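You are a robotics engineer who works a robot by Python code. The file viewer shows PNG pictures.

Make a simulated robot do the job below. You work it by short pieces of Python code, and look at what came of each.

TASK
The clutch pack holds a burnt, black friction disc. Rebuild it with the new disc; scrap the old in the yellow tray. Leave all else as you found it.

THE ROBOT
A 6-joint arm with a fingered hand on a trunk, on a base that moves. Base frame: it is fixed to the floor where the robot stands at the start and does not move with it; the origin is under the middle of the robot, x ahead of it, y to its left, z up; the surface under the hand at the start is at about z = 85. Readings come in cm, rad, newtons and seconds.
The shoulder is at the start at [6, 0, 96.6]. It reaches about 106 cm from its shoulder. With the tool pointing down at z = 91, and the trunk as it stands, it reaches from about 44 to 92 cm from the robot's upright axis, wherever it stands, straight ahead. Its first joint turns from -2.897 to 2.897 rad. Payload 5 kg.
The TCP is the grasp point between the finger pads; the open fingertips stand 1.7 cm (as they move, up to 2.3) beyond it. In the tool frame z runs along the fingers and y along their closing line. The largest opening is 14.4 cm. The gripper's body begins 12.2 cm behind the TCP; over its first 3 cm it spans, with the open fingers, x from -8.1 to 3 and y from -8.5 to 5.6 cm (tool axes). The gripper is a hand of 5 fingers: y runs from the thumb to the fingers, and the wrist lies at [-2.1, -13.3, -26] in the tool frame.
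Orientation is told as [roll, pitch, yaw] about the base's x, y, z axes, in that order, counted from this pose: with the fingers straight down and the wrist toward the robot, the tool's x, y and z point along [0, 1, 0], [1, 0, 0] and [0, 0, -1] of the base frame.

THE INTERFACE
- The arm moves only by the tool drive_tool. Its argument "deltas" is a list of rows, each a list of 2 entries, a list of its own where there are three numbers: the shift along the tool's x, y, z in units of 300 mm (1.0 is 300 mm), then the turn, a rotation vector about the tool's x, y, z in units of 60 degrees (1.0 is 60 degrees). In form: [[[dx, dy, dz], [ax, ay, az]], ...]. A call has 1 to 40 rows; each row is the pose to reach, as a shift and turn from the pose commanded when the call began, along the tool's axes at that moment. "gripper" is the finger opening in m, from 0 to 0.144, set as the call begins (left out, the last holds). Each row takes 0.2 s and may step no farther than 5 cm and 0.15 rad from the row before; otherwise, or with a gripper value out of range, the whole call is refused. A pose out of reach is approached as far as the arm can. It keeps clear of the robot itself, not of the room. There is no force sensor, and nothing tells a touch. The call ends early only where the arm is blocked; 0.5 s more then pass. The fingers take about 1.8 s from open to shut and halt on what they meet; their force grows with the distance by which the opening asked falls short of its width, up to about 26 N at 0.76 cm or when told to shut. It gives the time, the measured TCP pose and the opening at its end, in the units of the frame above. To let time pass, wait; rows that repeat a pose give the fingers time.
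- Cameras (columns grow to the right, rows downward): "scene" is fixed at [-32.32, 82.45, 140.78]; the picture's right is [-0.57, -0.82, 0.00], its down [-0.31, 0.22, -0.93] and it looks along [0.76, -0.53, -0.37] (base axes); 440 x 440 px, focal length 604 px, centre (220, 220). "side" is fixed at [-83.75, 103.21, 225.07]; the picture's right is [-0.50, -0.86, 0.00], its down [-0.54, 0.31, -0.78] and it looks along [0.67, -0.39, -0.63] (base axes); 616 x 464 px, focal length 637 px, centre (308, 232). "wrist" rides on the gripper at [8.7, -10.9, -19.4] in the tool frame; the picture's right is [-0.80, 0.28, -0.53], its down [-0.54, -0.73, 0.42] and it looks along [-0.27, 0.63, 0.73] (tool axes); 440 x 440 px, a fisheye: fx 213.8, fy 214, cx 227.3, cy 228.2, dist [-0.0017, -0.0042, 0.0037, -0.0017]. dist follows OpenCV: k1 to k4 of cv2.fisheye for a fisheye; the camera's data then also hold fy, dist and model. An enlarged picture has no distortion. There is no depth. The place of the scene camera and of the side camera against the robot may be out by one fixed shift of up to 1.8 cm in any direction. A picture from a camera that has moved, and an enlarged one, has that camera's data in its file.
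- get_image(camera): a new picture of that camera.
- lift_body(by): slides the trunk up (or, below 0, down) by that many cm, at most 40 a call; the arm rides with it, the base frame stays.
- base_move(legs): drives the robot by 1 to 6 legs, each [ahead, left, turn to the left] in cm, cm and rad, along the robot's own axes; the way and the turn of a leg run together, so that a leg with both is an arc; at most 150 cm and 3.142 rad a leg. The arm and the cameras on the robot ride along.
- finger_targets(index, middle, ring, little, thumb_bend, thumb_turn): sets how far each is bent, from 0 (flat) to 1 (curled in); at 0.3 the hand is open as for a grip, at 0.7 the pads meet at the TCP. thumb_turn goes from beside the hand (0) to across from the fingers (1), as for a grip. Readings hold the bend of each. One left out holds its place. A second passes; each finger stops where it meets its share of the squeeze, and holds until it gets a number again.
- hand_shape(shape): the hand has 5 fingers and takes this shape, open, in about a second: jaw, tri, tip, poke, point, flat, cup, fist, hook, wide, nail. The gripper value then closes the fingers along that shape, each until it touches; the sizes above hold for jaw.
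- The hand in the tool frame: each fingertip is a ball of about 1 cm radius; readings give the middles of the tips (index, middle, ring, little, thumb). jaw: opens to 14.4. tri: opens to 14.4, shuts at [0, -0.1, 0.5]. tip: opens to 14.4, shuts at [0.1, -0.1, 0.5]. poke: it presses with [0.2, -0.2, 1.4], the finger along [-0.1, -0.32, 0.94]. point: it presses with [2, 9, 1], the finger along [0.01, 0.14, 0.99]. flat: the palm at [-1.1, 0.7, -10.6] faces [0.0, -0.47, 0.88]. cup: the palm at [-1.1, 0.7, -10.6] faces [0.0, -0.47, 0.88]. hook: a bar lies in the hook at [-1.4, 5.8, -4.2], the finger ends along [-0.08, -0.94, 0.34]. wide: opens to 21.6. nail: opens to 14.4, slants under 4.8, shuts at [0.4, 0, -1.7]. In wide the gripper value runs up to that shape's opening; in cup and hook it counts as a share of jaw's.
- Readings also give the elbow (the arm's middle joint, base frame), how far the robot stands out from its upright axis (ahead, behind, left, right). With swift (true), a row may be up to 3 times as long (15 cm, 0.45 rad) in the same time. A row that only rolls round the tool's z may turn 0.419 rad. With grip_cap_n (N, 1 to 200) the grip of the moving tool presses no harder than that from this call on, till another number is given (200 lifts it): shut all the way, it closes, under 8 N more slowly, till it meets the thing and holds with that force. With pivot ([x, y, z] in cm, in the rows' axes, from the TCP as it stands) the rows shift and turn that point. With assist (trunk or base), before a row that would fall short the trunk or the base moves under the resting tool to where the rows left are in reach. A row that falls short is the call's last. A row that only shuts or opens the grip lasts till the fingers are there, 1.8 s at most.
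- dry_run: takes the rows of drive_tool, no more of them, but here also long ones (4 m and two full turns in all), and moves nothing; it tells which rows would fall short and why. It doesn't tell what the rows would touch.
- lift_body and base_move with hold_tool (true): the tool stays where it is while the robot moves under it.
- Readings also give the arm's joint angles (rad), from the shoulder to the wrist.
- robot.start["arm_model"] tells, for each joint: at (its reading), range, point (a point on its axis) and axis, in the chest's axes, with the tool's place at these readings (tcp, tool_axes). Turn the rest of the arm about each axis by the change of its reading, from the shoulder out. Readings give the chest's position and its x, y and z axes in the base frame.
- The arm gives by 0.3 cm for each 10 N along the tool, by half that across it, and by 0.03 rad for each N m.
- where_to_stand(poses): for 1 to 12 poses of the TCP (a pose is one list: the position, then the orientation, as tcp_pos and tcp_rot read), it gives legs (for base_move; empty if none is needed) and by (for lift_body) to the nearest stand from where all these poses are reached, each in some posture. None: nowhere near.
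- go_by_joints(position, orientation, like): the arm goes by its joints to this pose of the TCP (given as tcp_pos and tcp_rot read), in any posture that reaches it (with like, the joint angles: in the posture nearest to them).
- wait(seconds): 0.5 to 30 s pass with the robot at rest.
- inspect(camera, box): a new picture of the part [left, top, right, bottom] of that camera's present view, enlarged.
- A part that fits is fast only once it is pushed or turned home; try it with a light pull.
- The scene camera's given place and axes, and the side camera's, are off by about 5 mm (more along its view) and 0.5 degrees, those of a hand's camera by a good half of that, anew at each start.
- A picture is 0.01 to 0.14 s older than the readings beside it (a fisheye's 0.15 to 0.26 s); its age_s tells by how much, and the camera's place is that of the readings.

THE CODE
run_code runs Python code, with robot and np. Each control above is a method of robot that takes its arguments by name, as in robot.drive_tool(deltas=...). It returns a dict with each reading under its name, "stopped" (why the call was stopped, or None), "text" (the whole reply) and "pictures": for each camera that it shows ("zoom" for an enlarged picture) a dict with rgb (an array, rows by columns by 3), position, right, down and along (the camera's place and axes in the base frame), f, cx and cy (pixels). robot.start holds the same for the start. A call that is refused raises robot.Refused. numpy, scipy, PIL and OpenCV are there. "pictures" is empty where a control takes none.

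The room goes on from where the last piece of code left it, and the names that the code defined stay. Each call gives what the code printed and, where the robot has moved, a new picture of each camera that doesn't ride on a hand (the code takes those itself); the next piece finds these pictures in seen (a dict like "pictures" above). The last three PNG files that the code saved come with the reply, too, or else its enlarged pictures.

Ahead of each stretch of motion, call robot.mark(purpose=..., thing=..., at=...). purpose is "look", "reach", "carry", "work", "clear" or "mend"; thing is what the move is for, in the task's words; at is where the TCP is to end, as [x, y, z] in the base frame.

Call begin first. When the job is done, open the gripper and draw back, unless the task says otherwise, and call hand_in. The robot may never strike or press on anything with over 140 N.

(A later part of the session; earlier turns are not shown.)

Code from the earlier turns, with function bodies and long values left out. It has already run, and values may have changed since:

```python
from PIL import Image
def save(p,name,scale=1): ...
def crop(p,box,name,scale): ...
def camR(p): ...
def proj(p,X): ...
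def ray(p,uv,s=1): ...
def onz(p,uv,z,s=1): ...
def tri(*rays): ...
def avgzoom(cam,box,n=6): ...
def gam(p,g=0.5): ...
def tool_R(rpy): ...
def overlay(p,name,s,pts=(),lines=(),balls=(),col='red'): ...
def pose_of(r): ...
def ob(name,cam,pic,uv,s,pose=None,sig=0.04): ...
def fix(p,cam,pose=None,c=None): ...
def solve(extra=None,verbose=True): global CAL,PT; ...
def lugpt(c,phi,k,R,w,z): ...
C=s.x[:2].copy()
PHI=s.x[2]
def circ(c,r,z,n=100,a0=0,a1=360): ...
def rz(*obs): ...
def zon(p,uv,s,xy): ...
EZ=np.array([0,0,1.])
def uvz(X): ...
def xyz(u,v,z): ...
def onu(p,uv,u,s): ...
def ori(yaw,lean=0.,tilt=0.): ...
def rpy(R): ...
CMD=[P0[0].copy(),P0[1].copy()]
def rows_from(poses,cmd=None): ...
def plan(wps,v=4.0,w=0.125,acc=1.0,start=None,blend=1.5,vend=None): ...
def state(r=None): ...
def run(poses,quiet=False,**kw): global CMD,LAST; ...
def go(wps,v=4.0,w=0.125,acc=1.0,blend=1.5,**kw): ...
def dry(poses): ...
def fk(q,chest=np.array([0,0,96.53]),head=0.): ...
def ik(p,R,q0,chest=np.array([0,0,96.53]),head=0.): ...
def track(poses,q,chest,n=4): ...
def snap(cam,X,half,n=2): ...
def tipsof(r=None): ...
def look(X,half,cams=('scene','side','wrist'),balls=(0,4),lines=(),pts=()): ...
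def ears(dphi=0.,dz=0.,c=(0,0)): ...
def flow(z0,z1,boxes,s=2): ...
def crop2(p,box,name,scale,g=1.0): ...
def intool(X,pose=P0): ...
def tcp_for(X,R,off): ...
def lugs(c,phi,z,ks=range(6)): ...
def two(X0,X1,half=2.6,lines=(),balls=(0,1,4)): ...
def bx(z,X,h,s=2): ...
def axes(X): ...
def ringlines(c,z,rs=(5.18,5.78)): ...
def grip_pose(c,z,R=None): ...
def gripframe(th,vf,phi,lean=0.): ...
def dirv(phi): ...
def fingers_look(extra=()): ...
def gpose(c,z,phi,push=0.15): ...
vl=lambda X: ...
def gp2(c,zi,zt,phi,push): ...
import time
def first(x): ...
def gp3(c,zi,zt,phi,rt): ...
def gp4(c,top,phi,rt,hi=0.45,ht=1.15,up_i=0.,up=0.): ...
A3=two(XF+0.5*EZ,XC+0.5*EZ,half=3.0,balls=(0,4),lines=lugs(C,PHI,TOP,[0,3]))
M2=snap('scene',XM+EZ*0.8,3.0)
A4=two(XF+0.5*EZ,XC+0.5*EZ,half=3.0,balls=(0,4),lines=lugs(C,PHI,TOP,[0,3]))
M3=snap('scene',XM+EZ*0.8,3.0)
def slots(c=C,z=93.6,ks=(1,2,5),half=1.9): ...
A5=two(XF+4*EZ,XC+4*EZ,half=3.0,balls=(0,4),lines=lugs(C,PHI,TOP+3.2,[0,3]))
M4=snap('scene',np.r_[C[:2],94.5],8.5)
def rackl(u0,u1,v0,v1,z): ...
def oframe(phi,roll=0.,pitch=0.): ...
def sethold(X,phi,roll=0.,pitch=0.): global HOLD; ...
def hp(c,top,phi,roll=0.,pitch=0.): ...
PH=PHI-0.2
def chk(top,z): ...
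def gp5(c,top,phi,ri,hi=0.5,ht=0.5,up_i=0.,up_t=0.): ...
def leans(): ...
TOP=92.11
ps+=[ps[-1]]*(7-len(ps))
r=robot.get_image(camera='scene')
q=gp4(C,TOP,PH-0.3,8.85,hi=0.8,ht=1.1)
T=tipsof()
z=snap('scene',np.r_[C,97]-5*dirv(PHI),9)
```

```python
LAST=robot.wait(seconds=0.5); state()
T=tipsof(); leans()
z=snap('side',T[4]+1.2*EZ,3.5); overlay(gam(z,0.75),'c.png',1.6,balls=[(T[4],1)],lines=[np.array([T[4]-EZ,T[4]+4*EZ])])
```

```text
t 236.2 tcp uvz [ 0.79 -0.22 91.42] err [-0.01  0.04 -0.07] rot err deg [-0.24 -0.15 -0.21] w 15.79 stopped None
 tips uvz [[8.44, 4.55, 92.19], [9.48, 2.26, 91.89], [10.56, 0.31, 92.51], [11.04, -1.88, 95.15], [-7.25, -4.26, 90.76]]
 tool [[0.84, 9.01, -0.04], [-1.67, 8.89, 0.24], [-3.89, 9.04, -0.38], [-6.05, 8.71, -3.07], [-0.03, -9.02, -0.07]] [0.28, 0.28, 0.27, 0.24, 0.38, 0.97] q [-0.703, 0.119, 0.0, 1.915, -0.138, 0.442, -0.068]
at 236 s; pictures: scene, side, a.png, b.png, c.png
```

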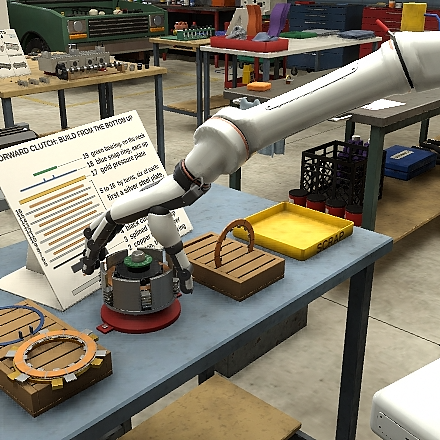

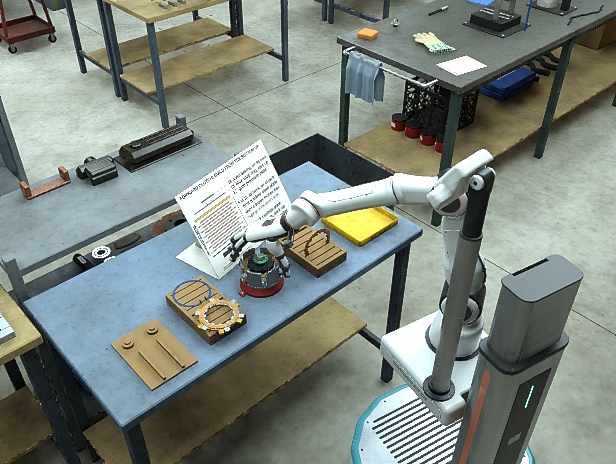

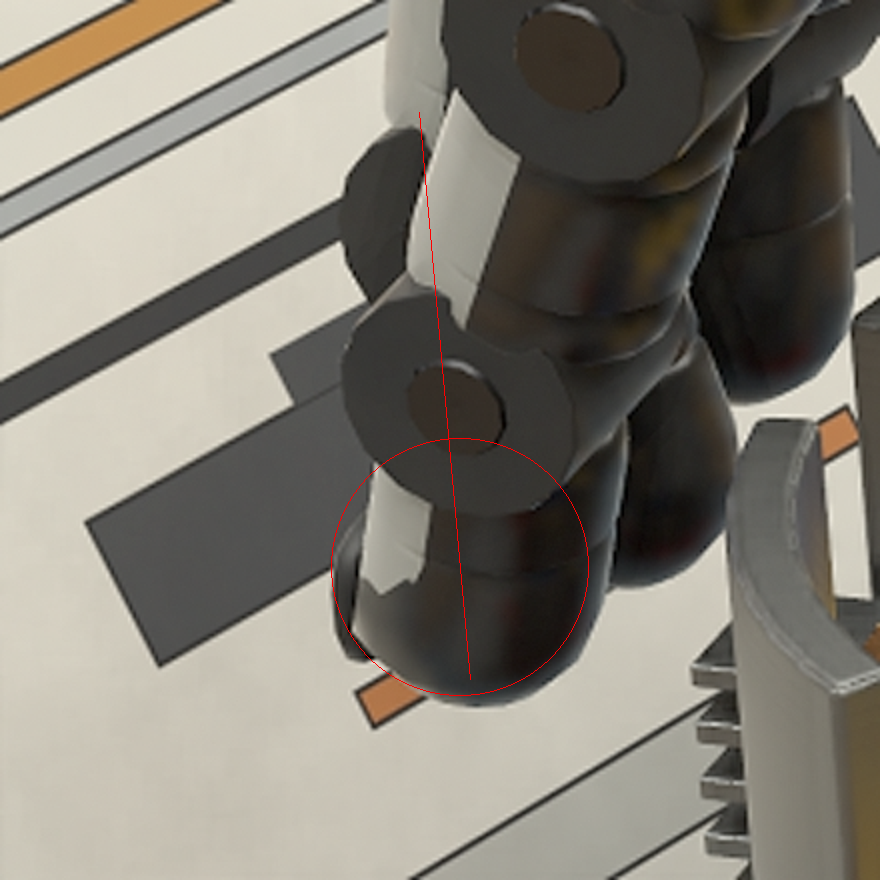

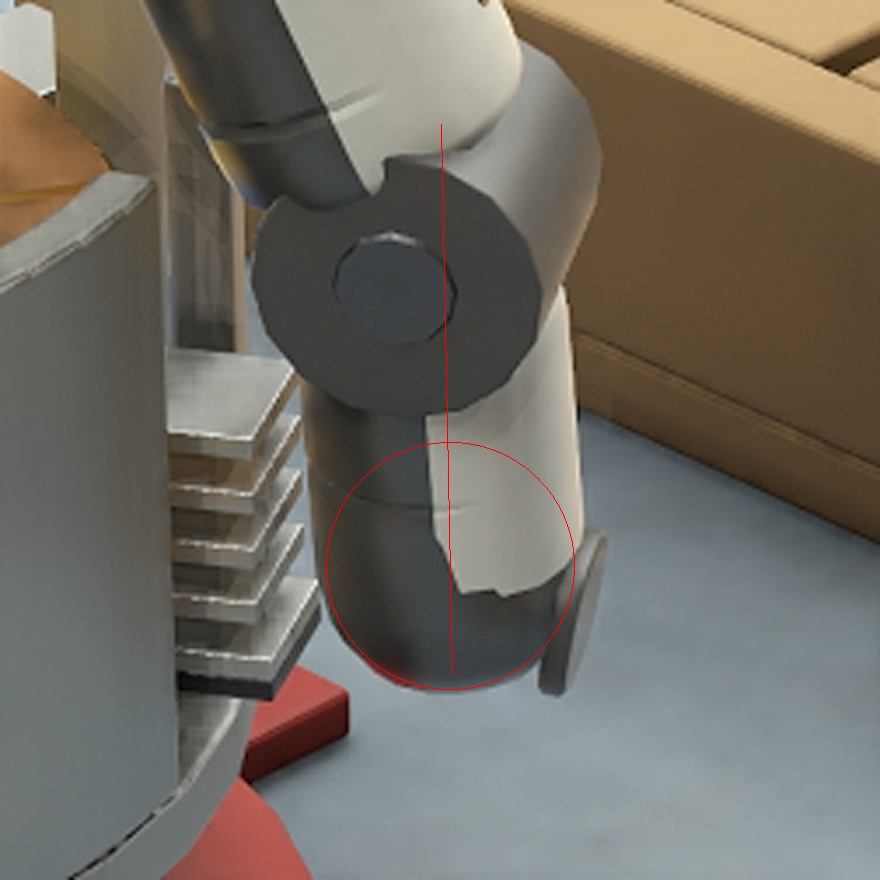

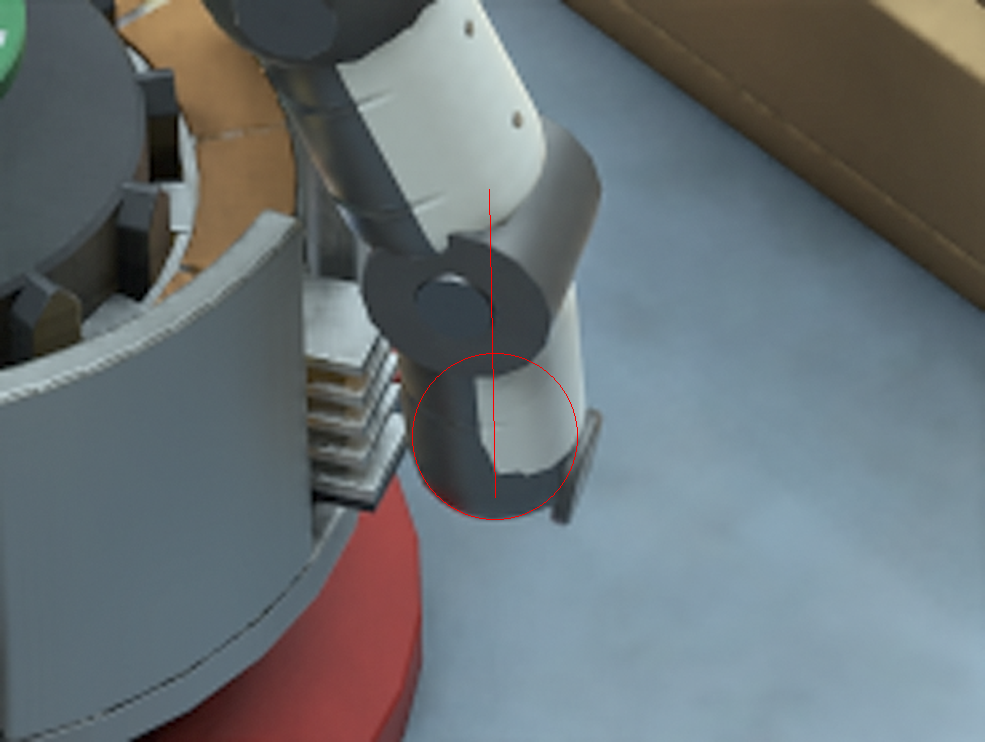

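```python
q=gp4(C,TOP,PH-0.2,7.8,hi=0.74,ht=1.15)
robot.mark(purpose='reach',thing='steel plate with friction disc',at=q[0].tolist())
ps=plan([q],v=0.3,w=0.03,acc=0.15); print(len(ps))
run(ps,gripper=0.165)
chk(TOP,92.3)
```

```text
5
t 237.5 tcp uvz [ 1.68  0.33 91.55] err [ 0.01  0.01 -0.18] rot err deg [-0.21 -0.28 -0.06] w 16.42 stopped None
 tips uvz [[9.41, 5.27, 92.52], [10.69, 3.02, 92.38], [11.66, 0.97, 92.97], [12.2, -1.23, 95.53], [-6.83, -3.96, 91.19]]
 tool [[0.97, 9.17, -0.18], [-1.61, 9.3, -0.04], [-3.88, 9.31, -0.65], [-6.07, 9.03, -3.26], [-0.05, -9.52, -0.46]] [0.27, 0.26, 0.26, 0.21, 0.06, 0.97] q [-0.703, 0.143, 0.0, 1.887, -0.133, 0.438, -0.072]
at 238 s; pictures: scene, side, a.png, b.png
```

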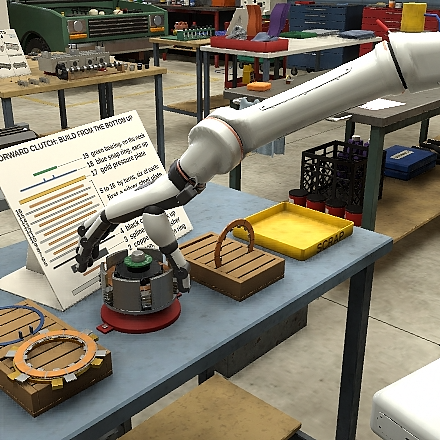

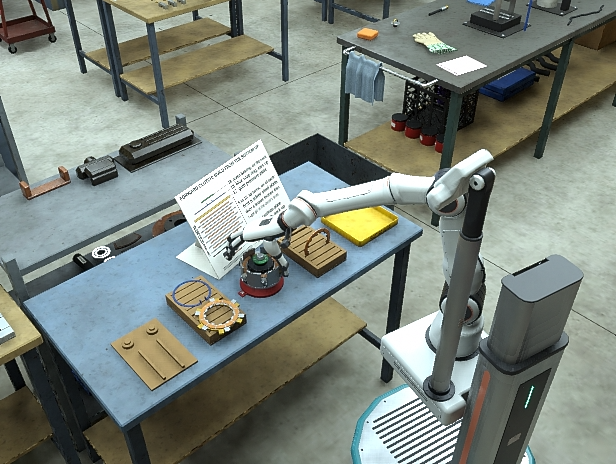

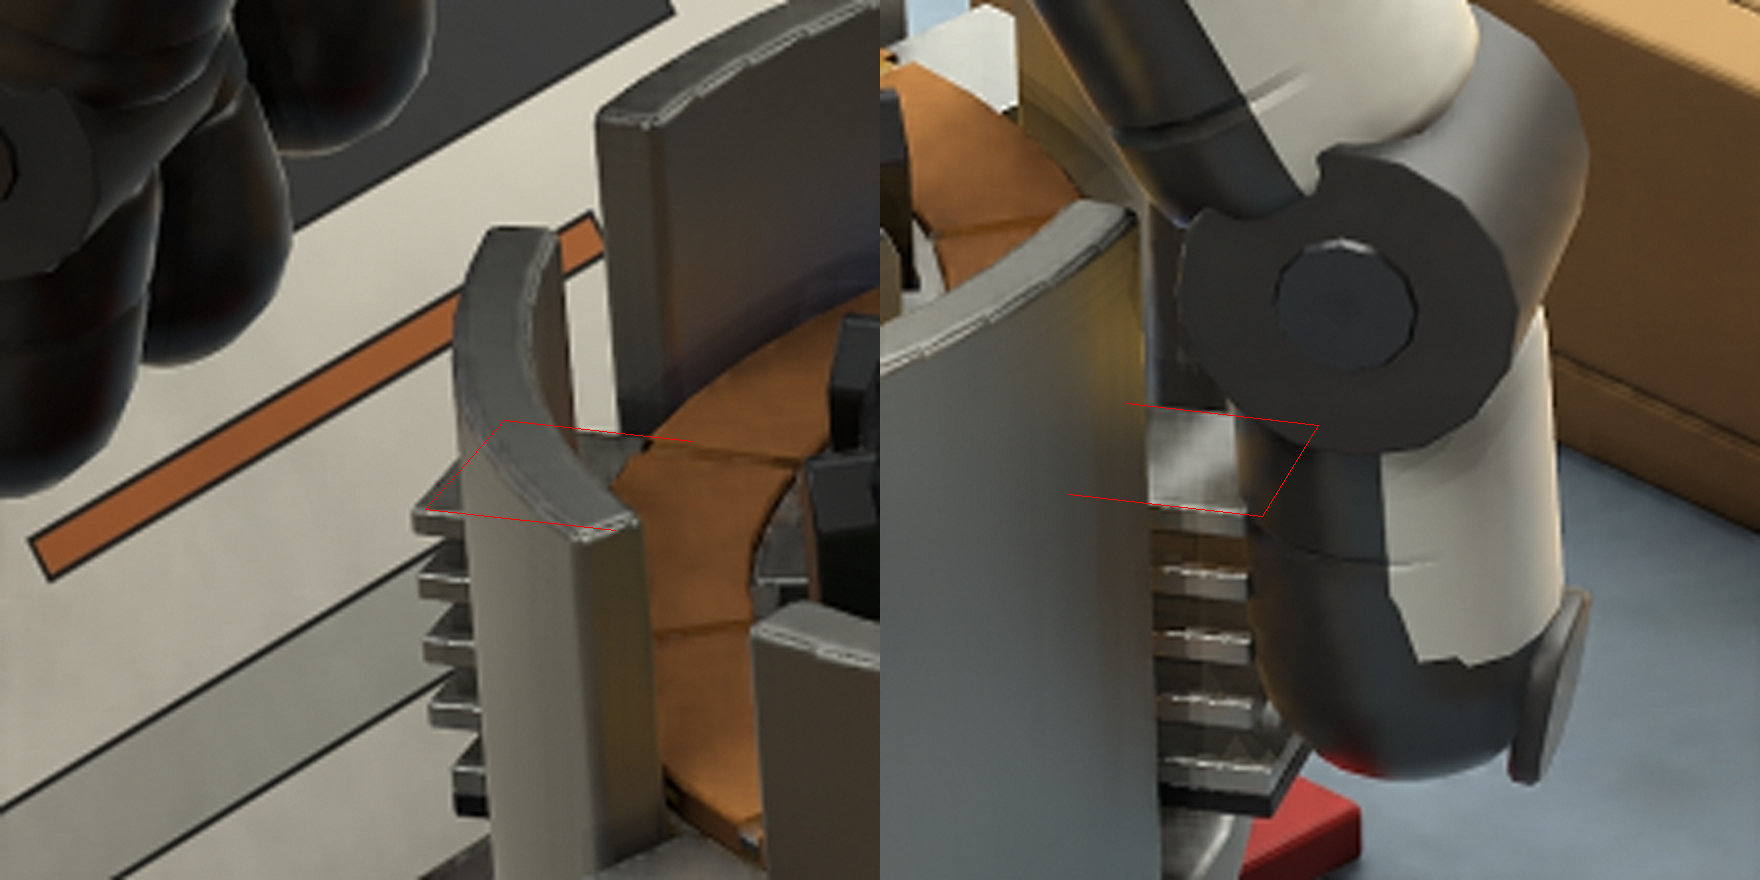

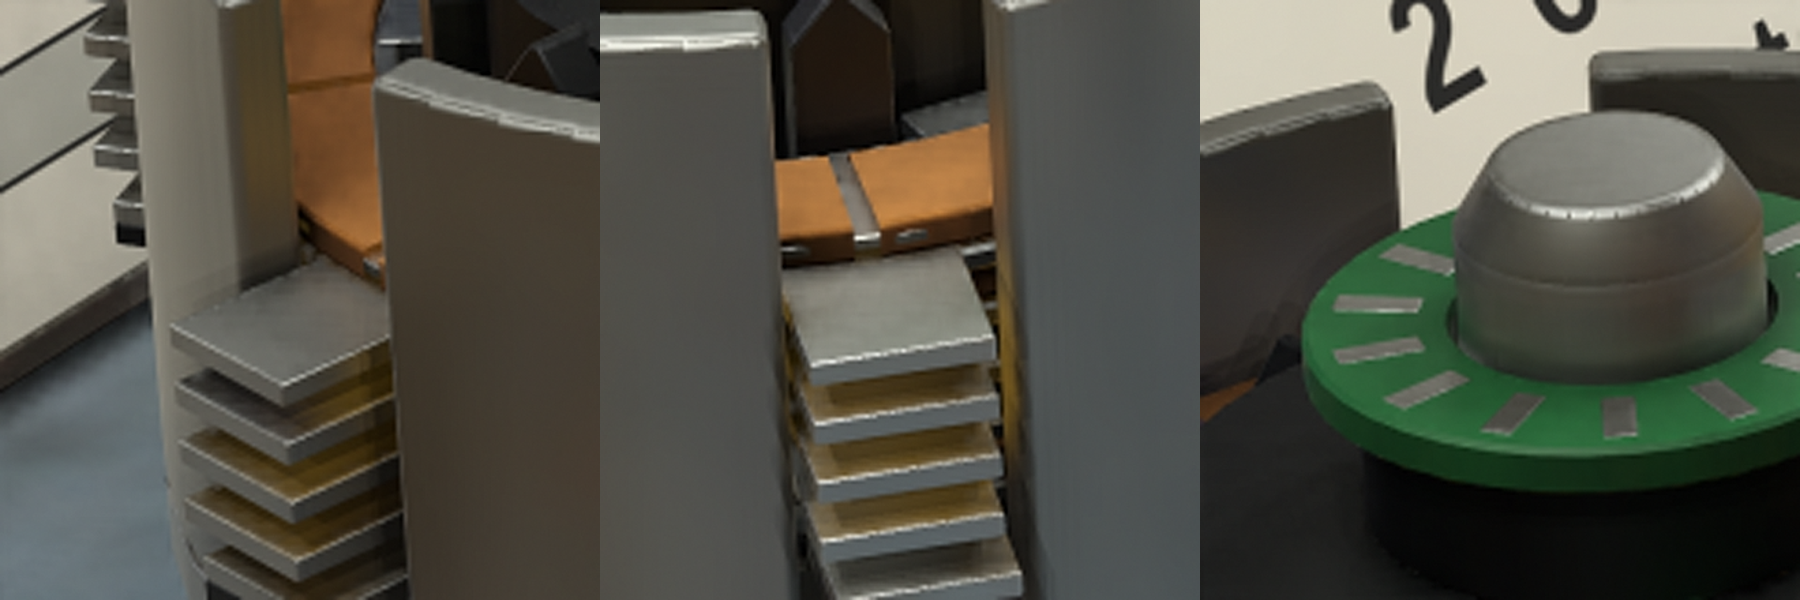

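```python
LAST=robot.finger_targets(index=0.47); state()
snap('scene',np.r_[C,93],3,n=1); time.sleep(1)
chk(TOP,92.3)
```

```text
t 238.8 tcp uvz [ 1.79  0.52 91.6 ] err [-0.1  -0.18 -0.23] rot err deg [-0.29 -0.12 -0.06] w 14.06 stopped None
 tips uvz [[6.63, 3.94, 91.55], [10.8, 3.21, 92.46], [11.77, 1.16, 93.05], [12.3, -1.05, 95.61], [-6.89, -3.83, 91.25]]
 tool [[0.9, 5.83, 0.58], [-1.61, 9.3, -0.04], [-3.88, 9.31, -0.65], [-6.07, 9.03, -3.26], [-0.02, -9.7, -0.51]] [0.43, 0.26, 0.26, 0.21, 0.02, 0.97] q [-0.703, 0.143, 0.0, 1.887, -0.131, 0.435, -0.068]
at 239 s; pictures: scene, side, a.png, b.png
```

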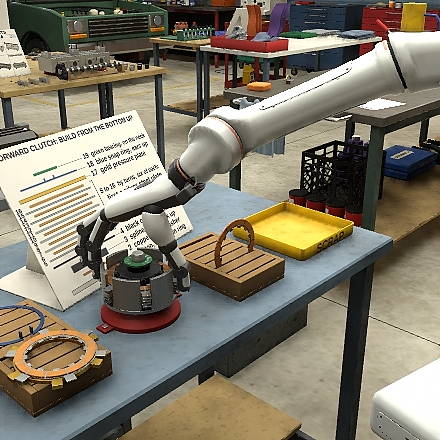

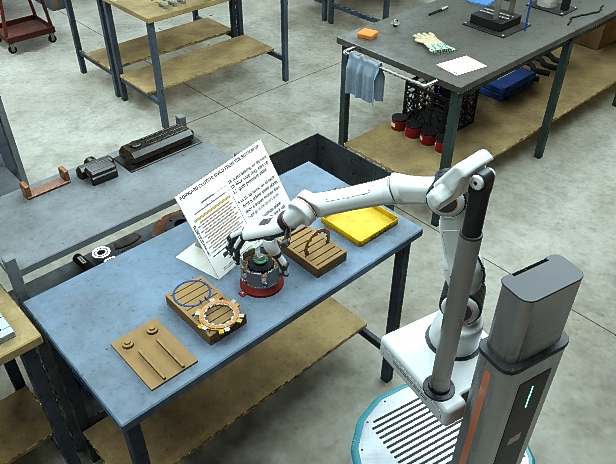

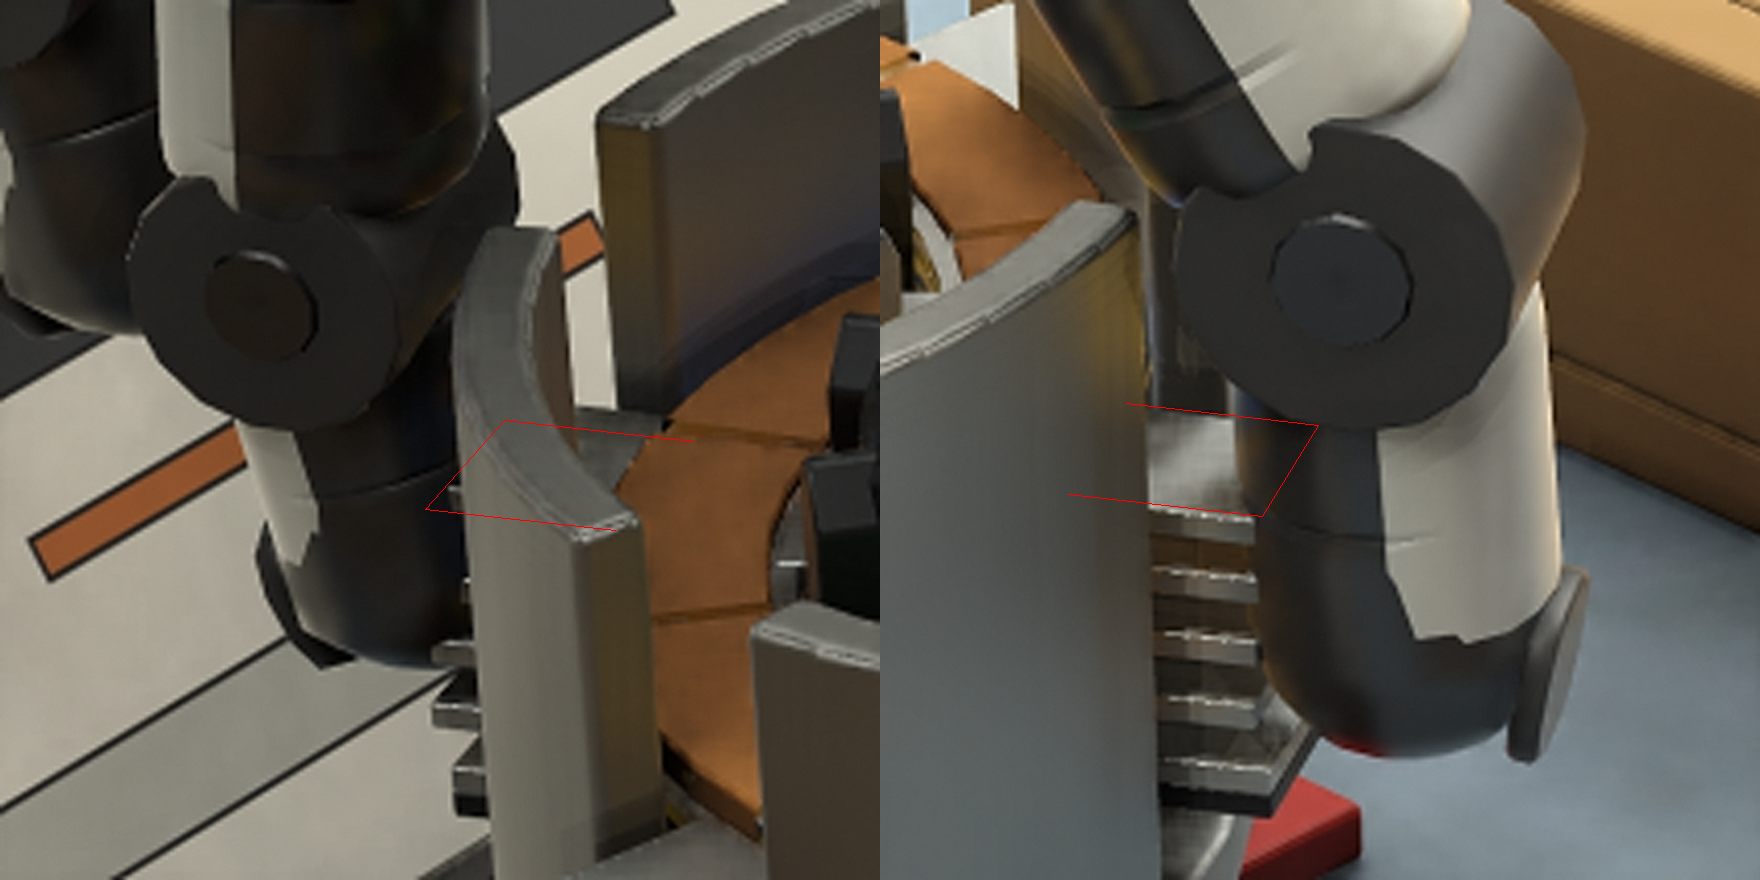

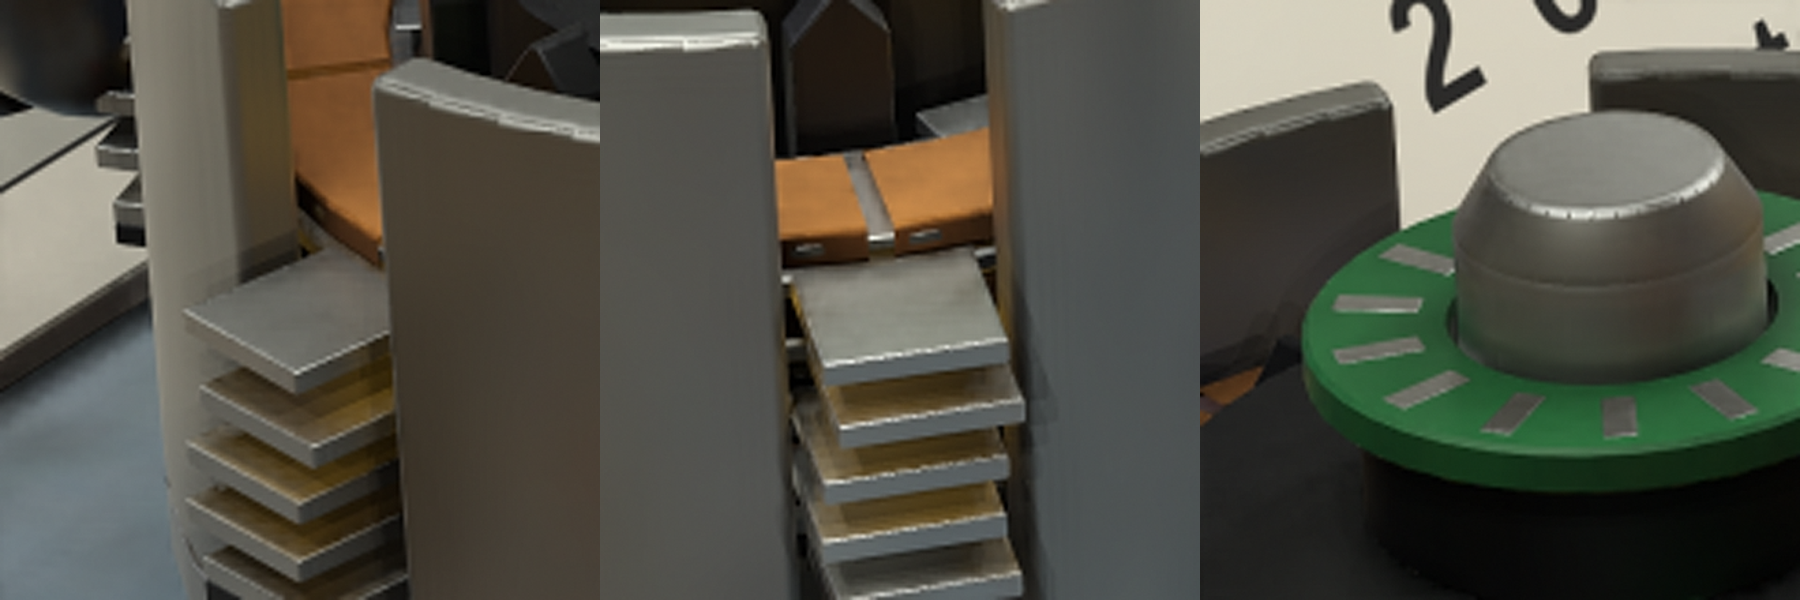

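```python
q=gp4(C,TOP,PH-0.4,7.78,hi=0.74,ht=1.4,up_i=0.85)
robot.mark(purpose='carry',thing='steel plate with friction disc',at=q[0].tolist())
go([q],v=0.3,w=0.025,acc=0.2)
chk(TOP,92.5)
```

```text
t 240.2 tcp uvz [ 1.84  0.38 92.13] err [-0.11 -0.02 -0.33] rot err deg [-0.31 -0.13  0.02] w 13.48 stopped None
 tips uvz [[6.36, 3.38, 92.51], [10.78, 2.97, 93.68], [11.71, 0.89, 94.25], [12.06, -1.41, 96.76], [-6.7, -3.8, 90.96]]
 tool [[0.7, 5.37, 0.52], [-1.61, 9.3, -0.04], [-3.88, 9.31, -0.65], [-6.07, 9.03, -3.26], [0.02, -9.57, -0.41]] [0.46, 0.26, 0.25, 0.21, 0.04, 0.97] q [-0.705, 0.101, 0.0, 1.958, -0.122, 0.311, -0.007]
at 240 s; pictures: scene, side, a.png, b.png
```

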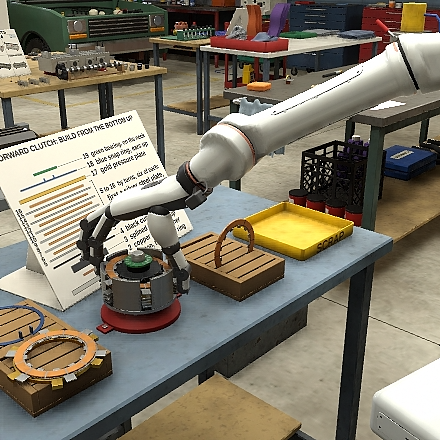

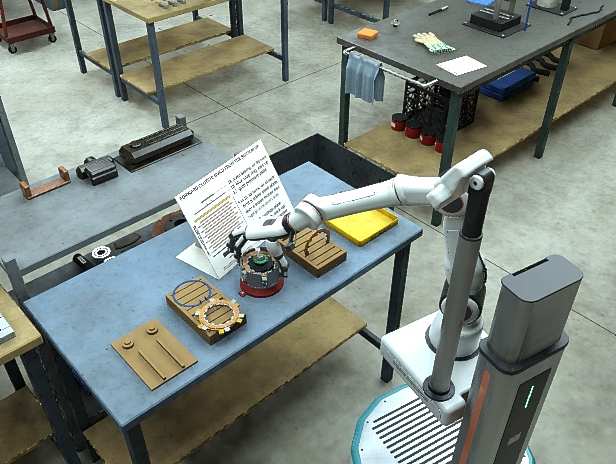

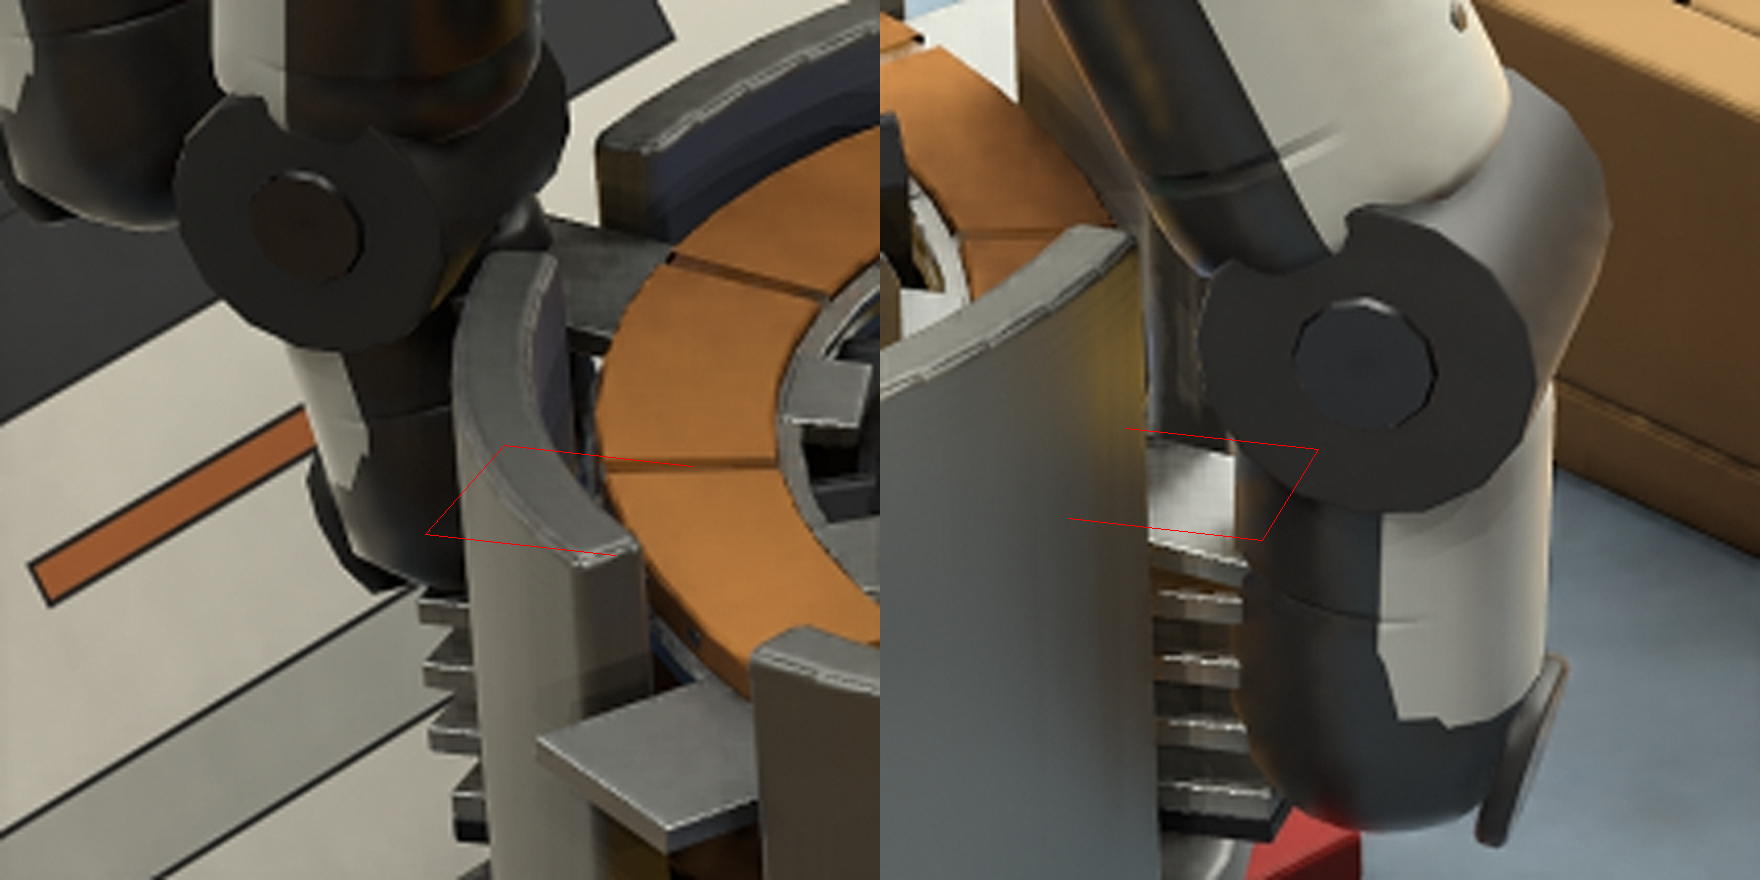

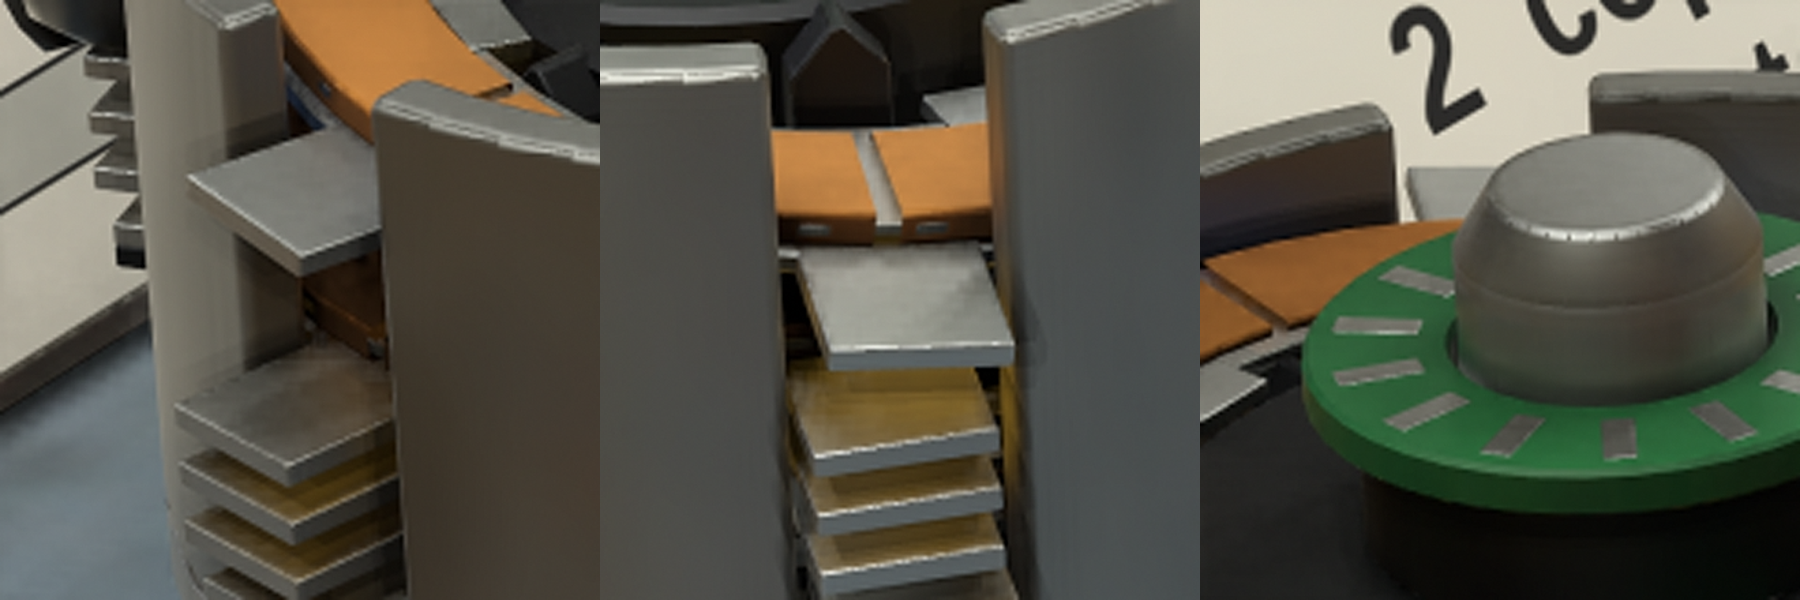

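```python
q=gp4(C,TOP,PH-0.3,7.76,hi=0.74,ht=1.4,up_i=0.15,up=0.85)
go([q],v=0.35,w=0.03,acc=0.25)
chk(TOP,92.5)
```

```text
t 241.3 tcp uvz [ 1.86  0.29 92.5 ] err [-0.14  0.07 -0.29] rot err deg [-0.34  0.18 -0.06] w 13.34 stopped None
 tips uvz [[6.29, 3.32, 92.63], [10.85, 2.95, 93.65], [11.8, 0.88, 94.24], [12.25, -1.36, 96.78], [-6.57, -3.87, 91.76]]
 tool [[0.74, 5.29, 0.52], [-1.61, 9.3, -0.04], [-3.88, 9.31, -0.65], [-6.07, 9.03, -3.26], [0.02, -9.42, -0.4]] [0.46, 0.26, 0.25, 0.21, 0.05, 0.97] q [-0.703, 0.119, 0.0, 1.908, -0.129, 0.403, -0.054]
at 241 s; pictures: scene, side, a.png, b.png
```

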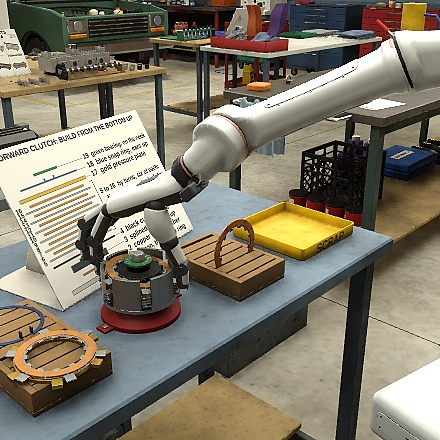

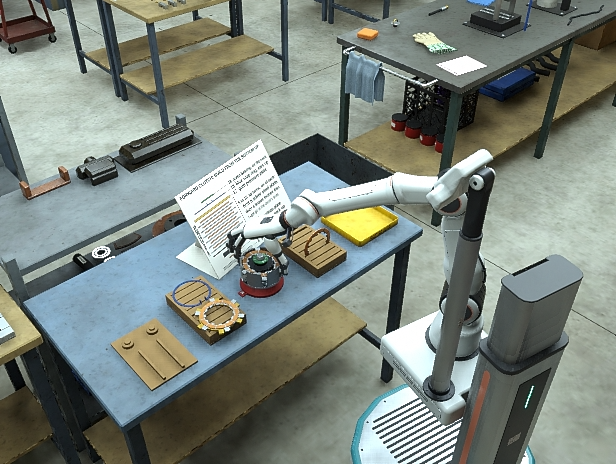

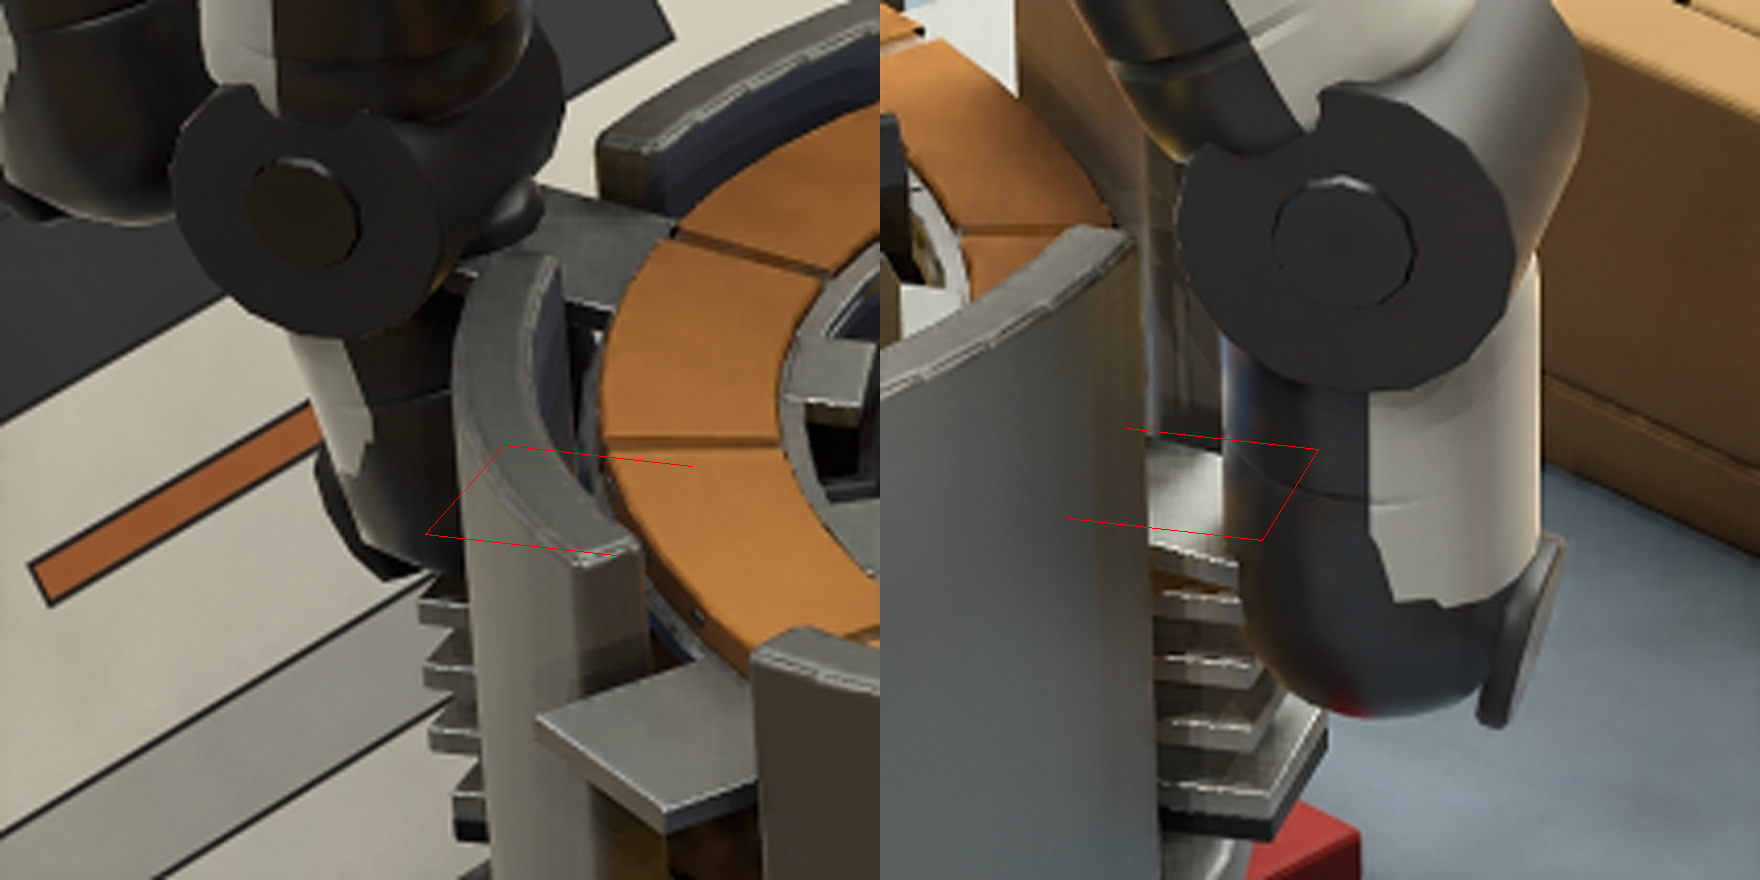

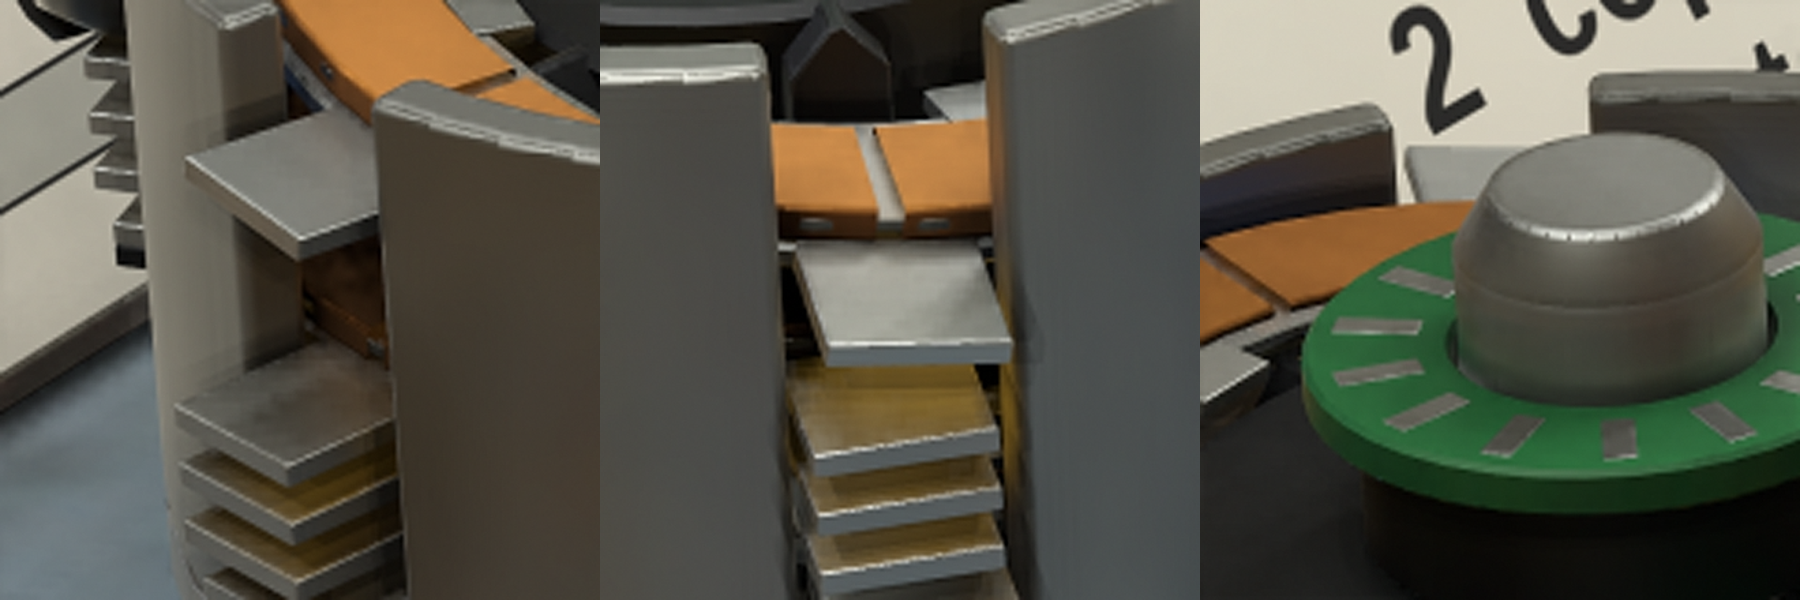

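```python
def mont(zs,s=580):
    Mo=Image.new('RGB',(s*len(zs),s))
    for j,z in enumerate(zs): Mo.paste(Image.fromarray(gam(z,0.75)['rgb']).resize((s,s),Image.BICUBIC),(s*j,0))
    return Mo
mont([A3[0],A3[1],M2]).save('a.png'); mont([A4[0],A4[1],M3]).save('b.png'); mont([A5[0],A5[1],M4]).save('c.png')
```

```text
at 241 s; pictures: a.png, b.png, c.png
```

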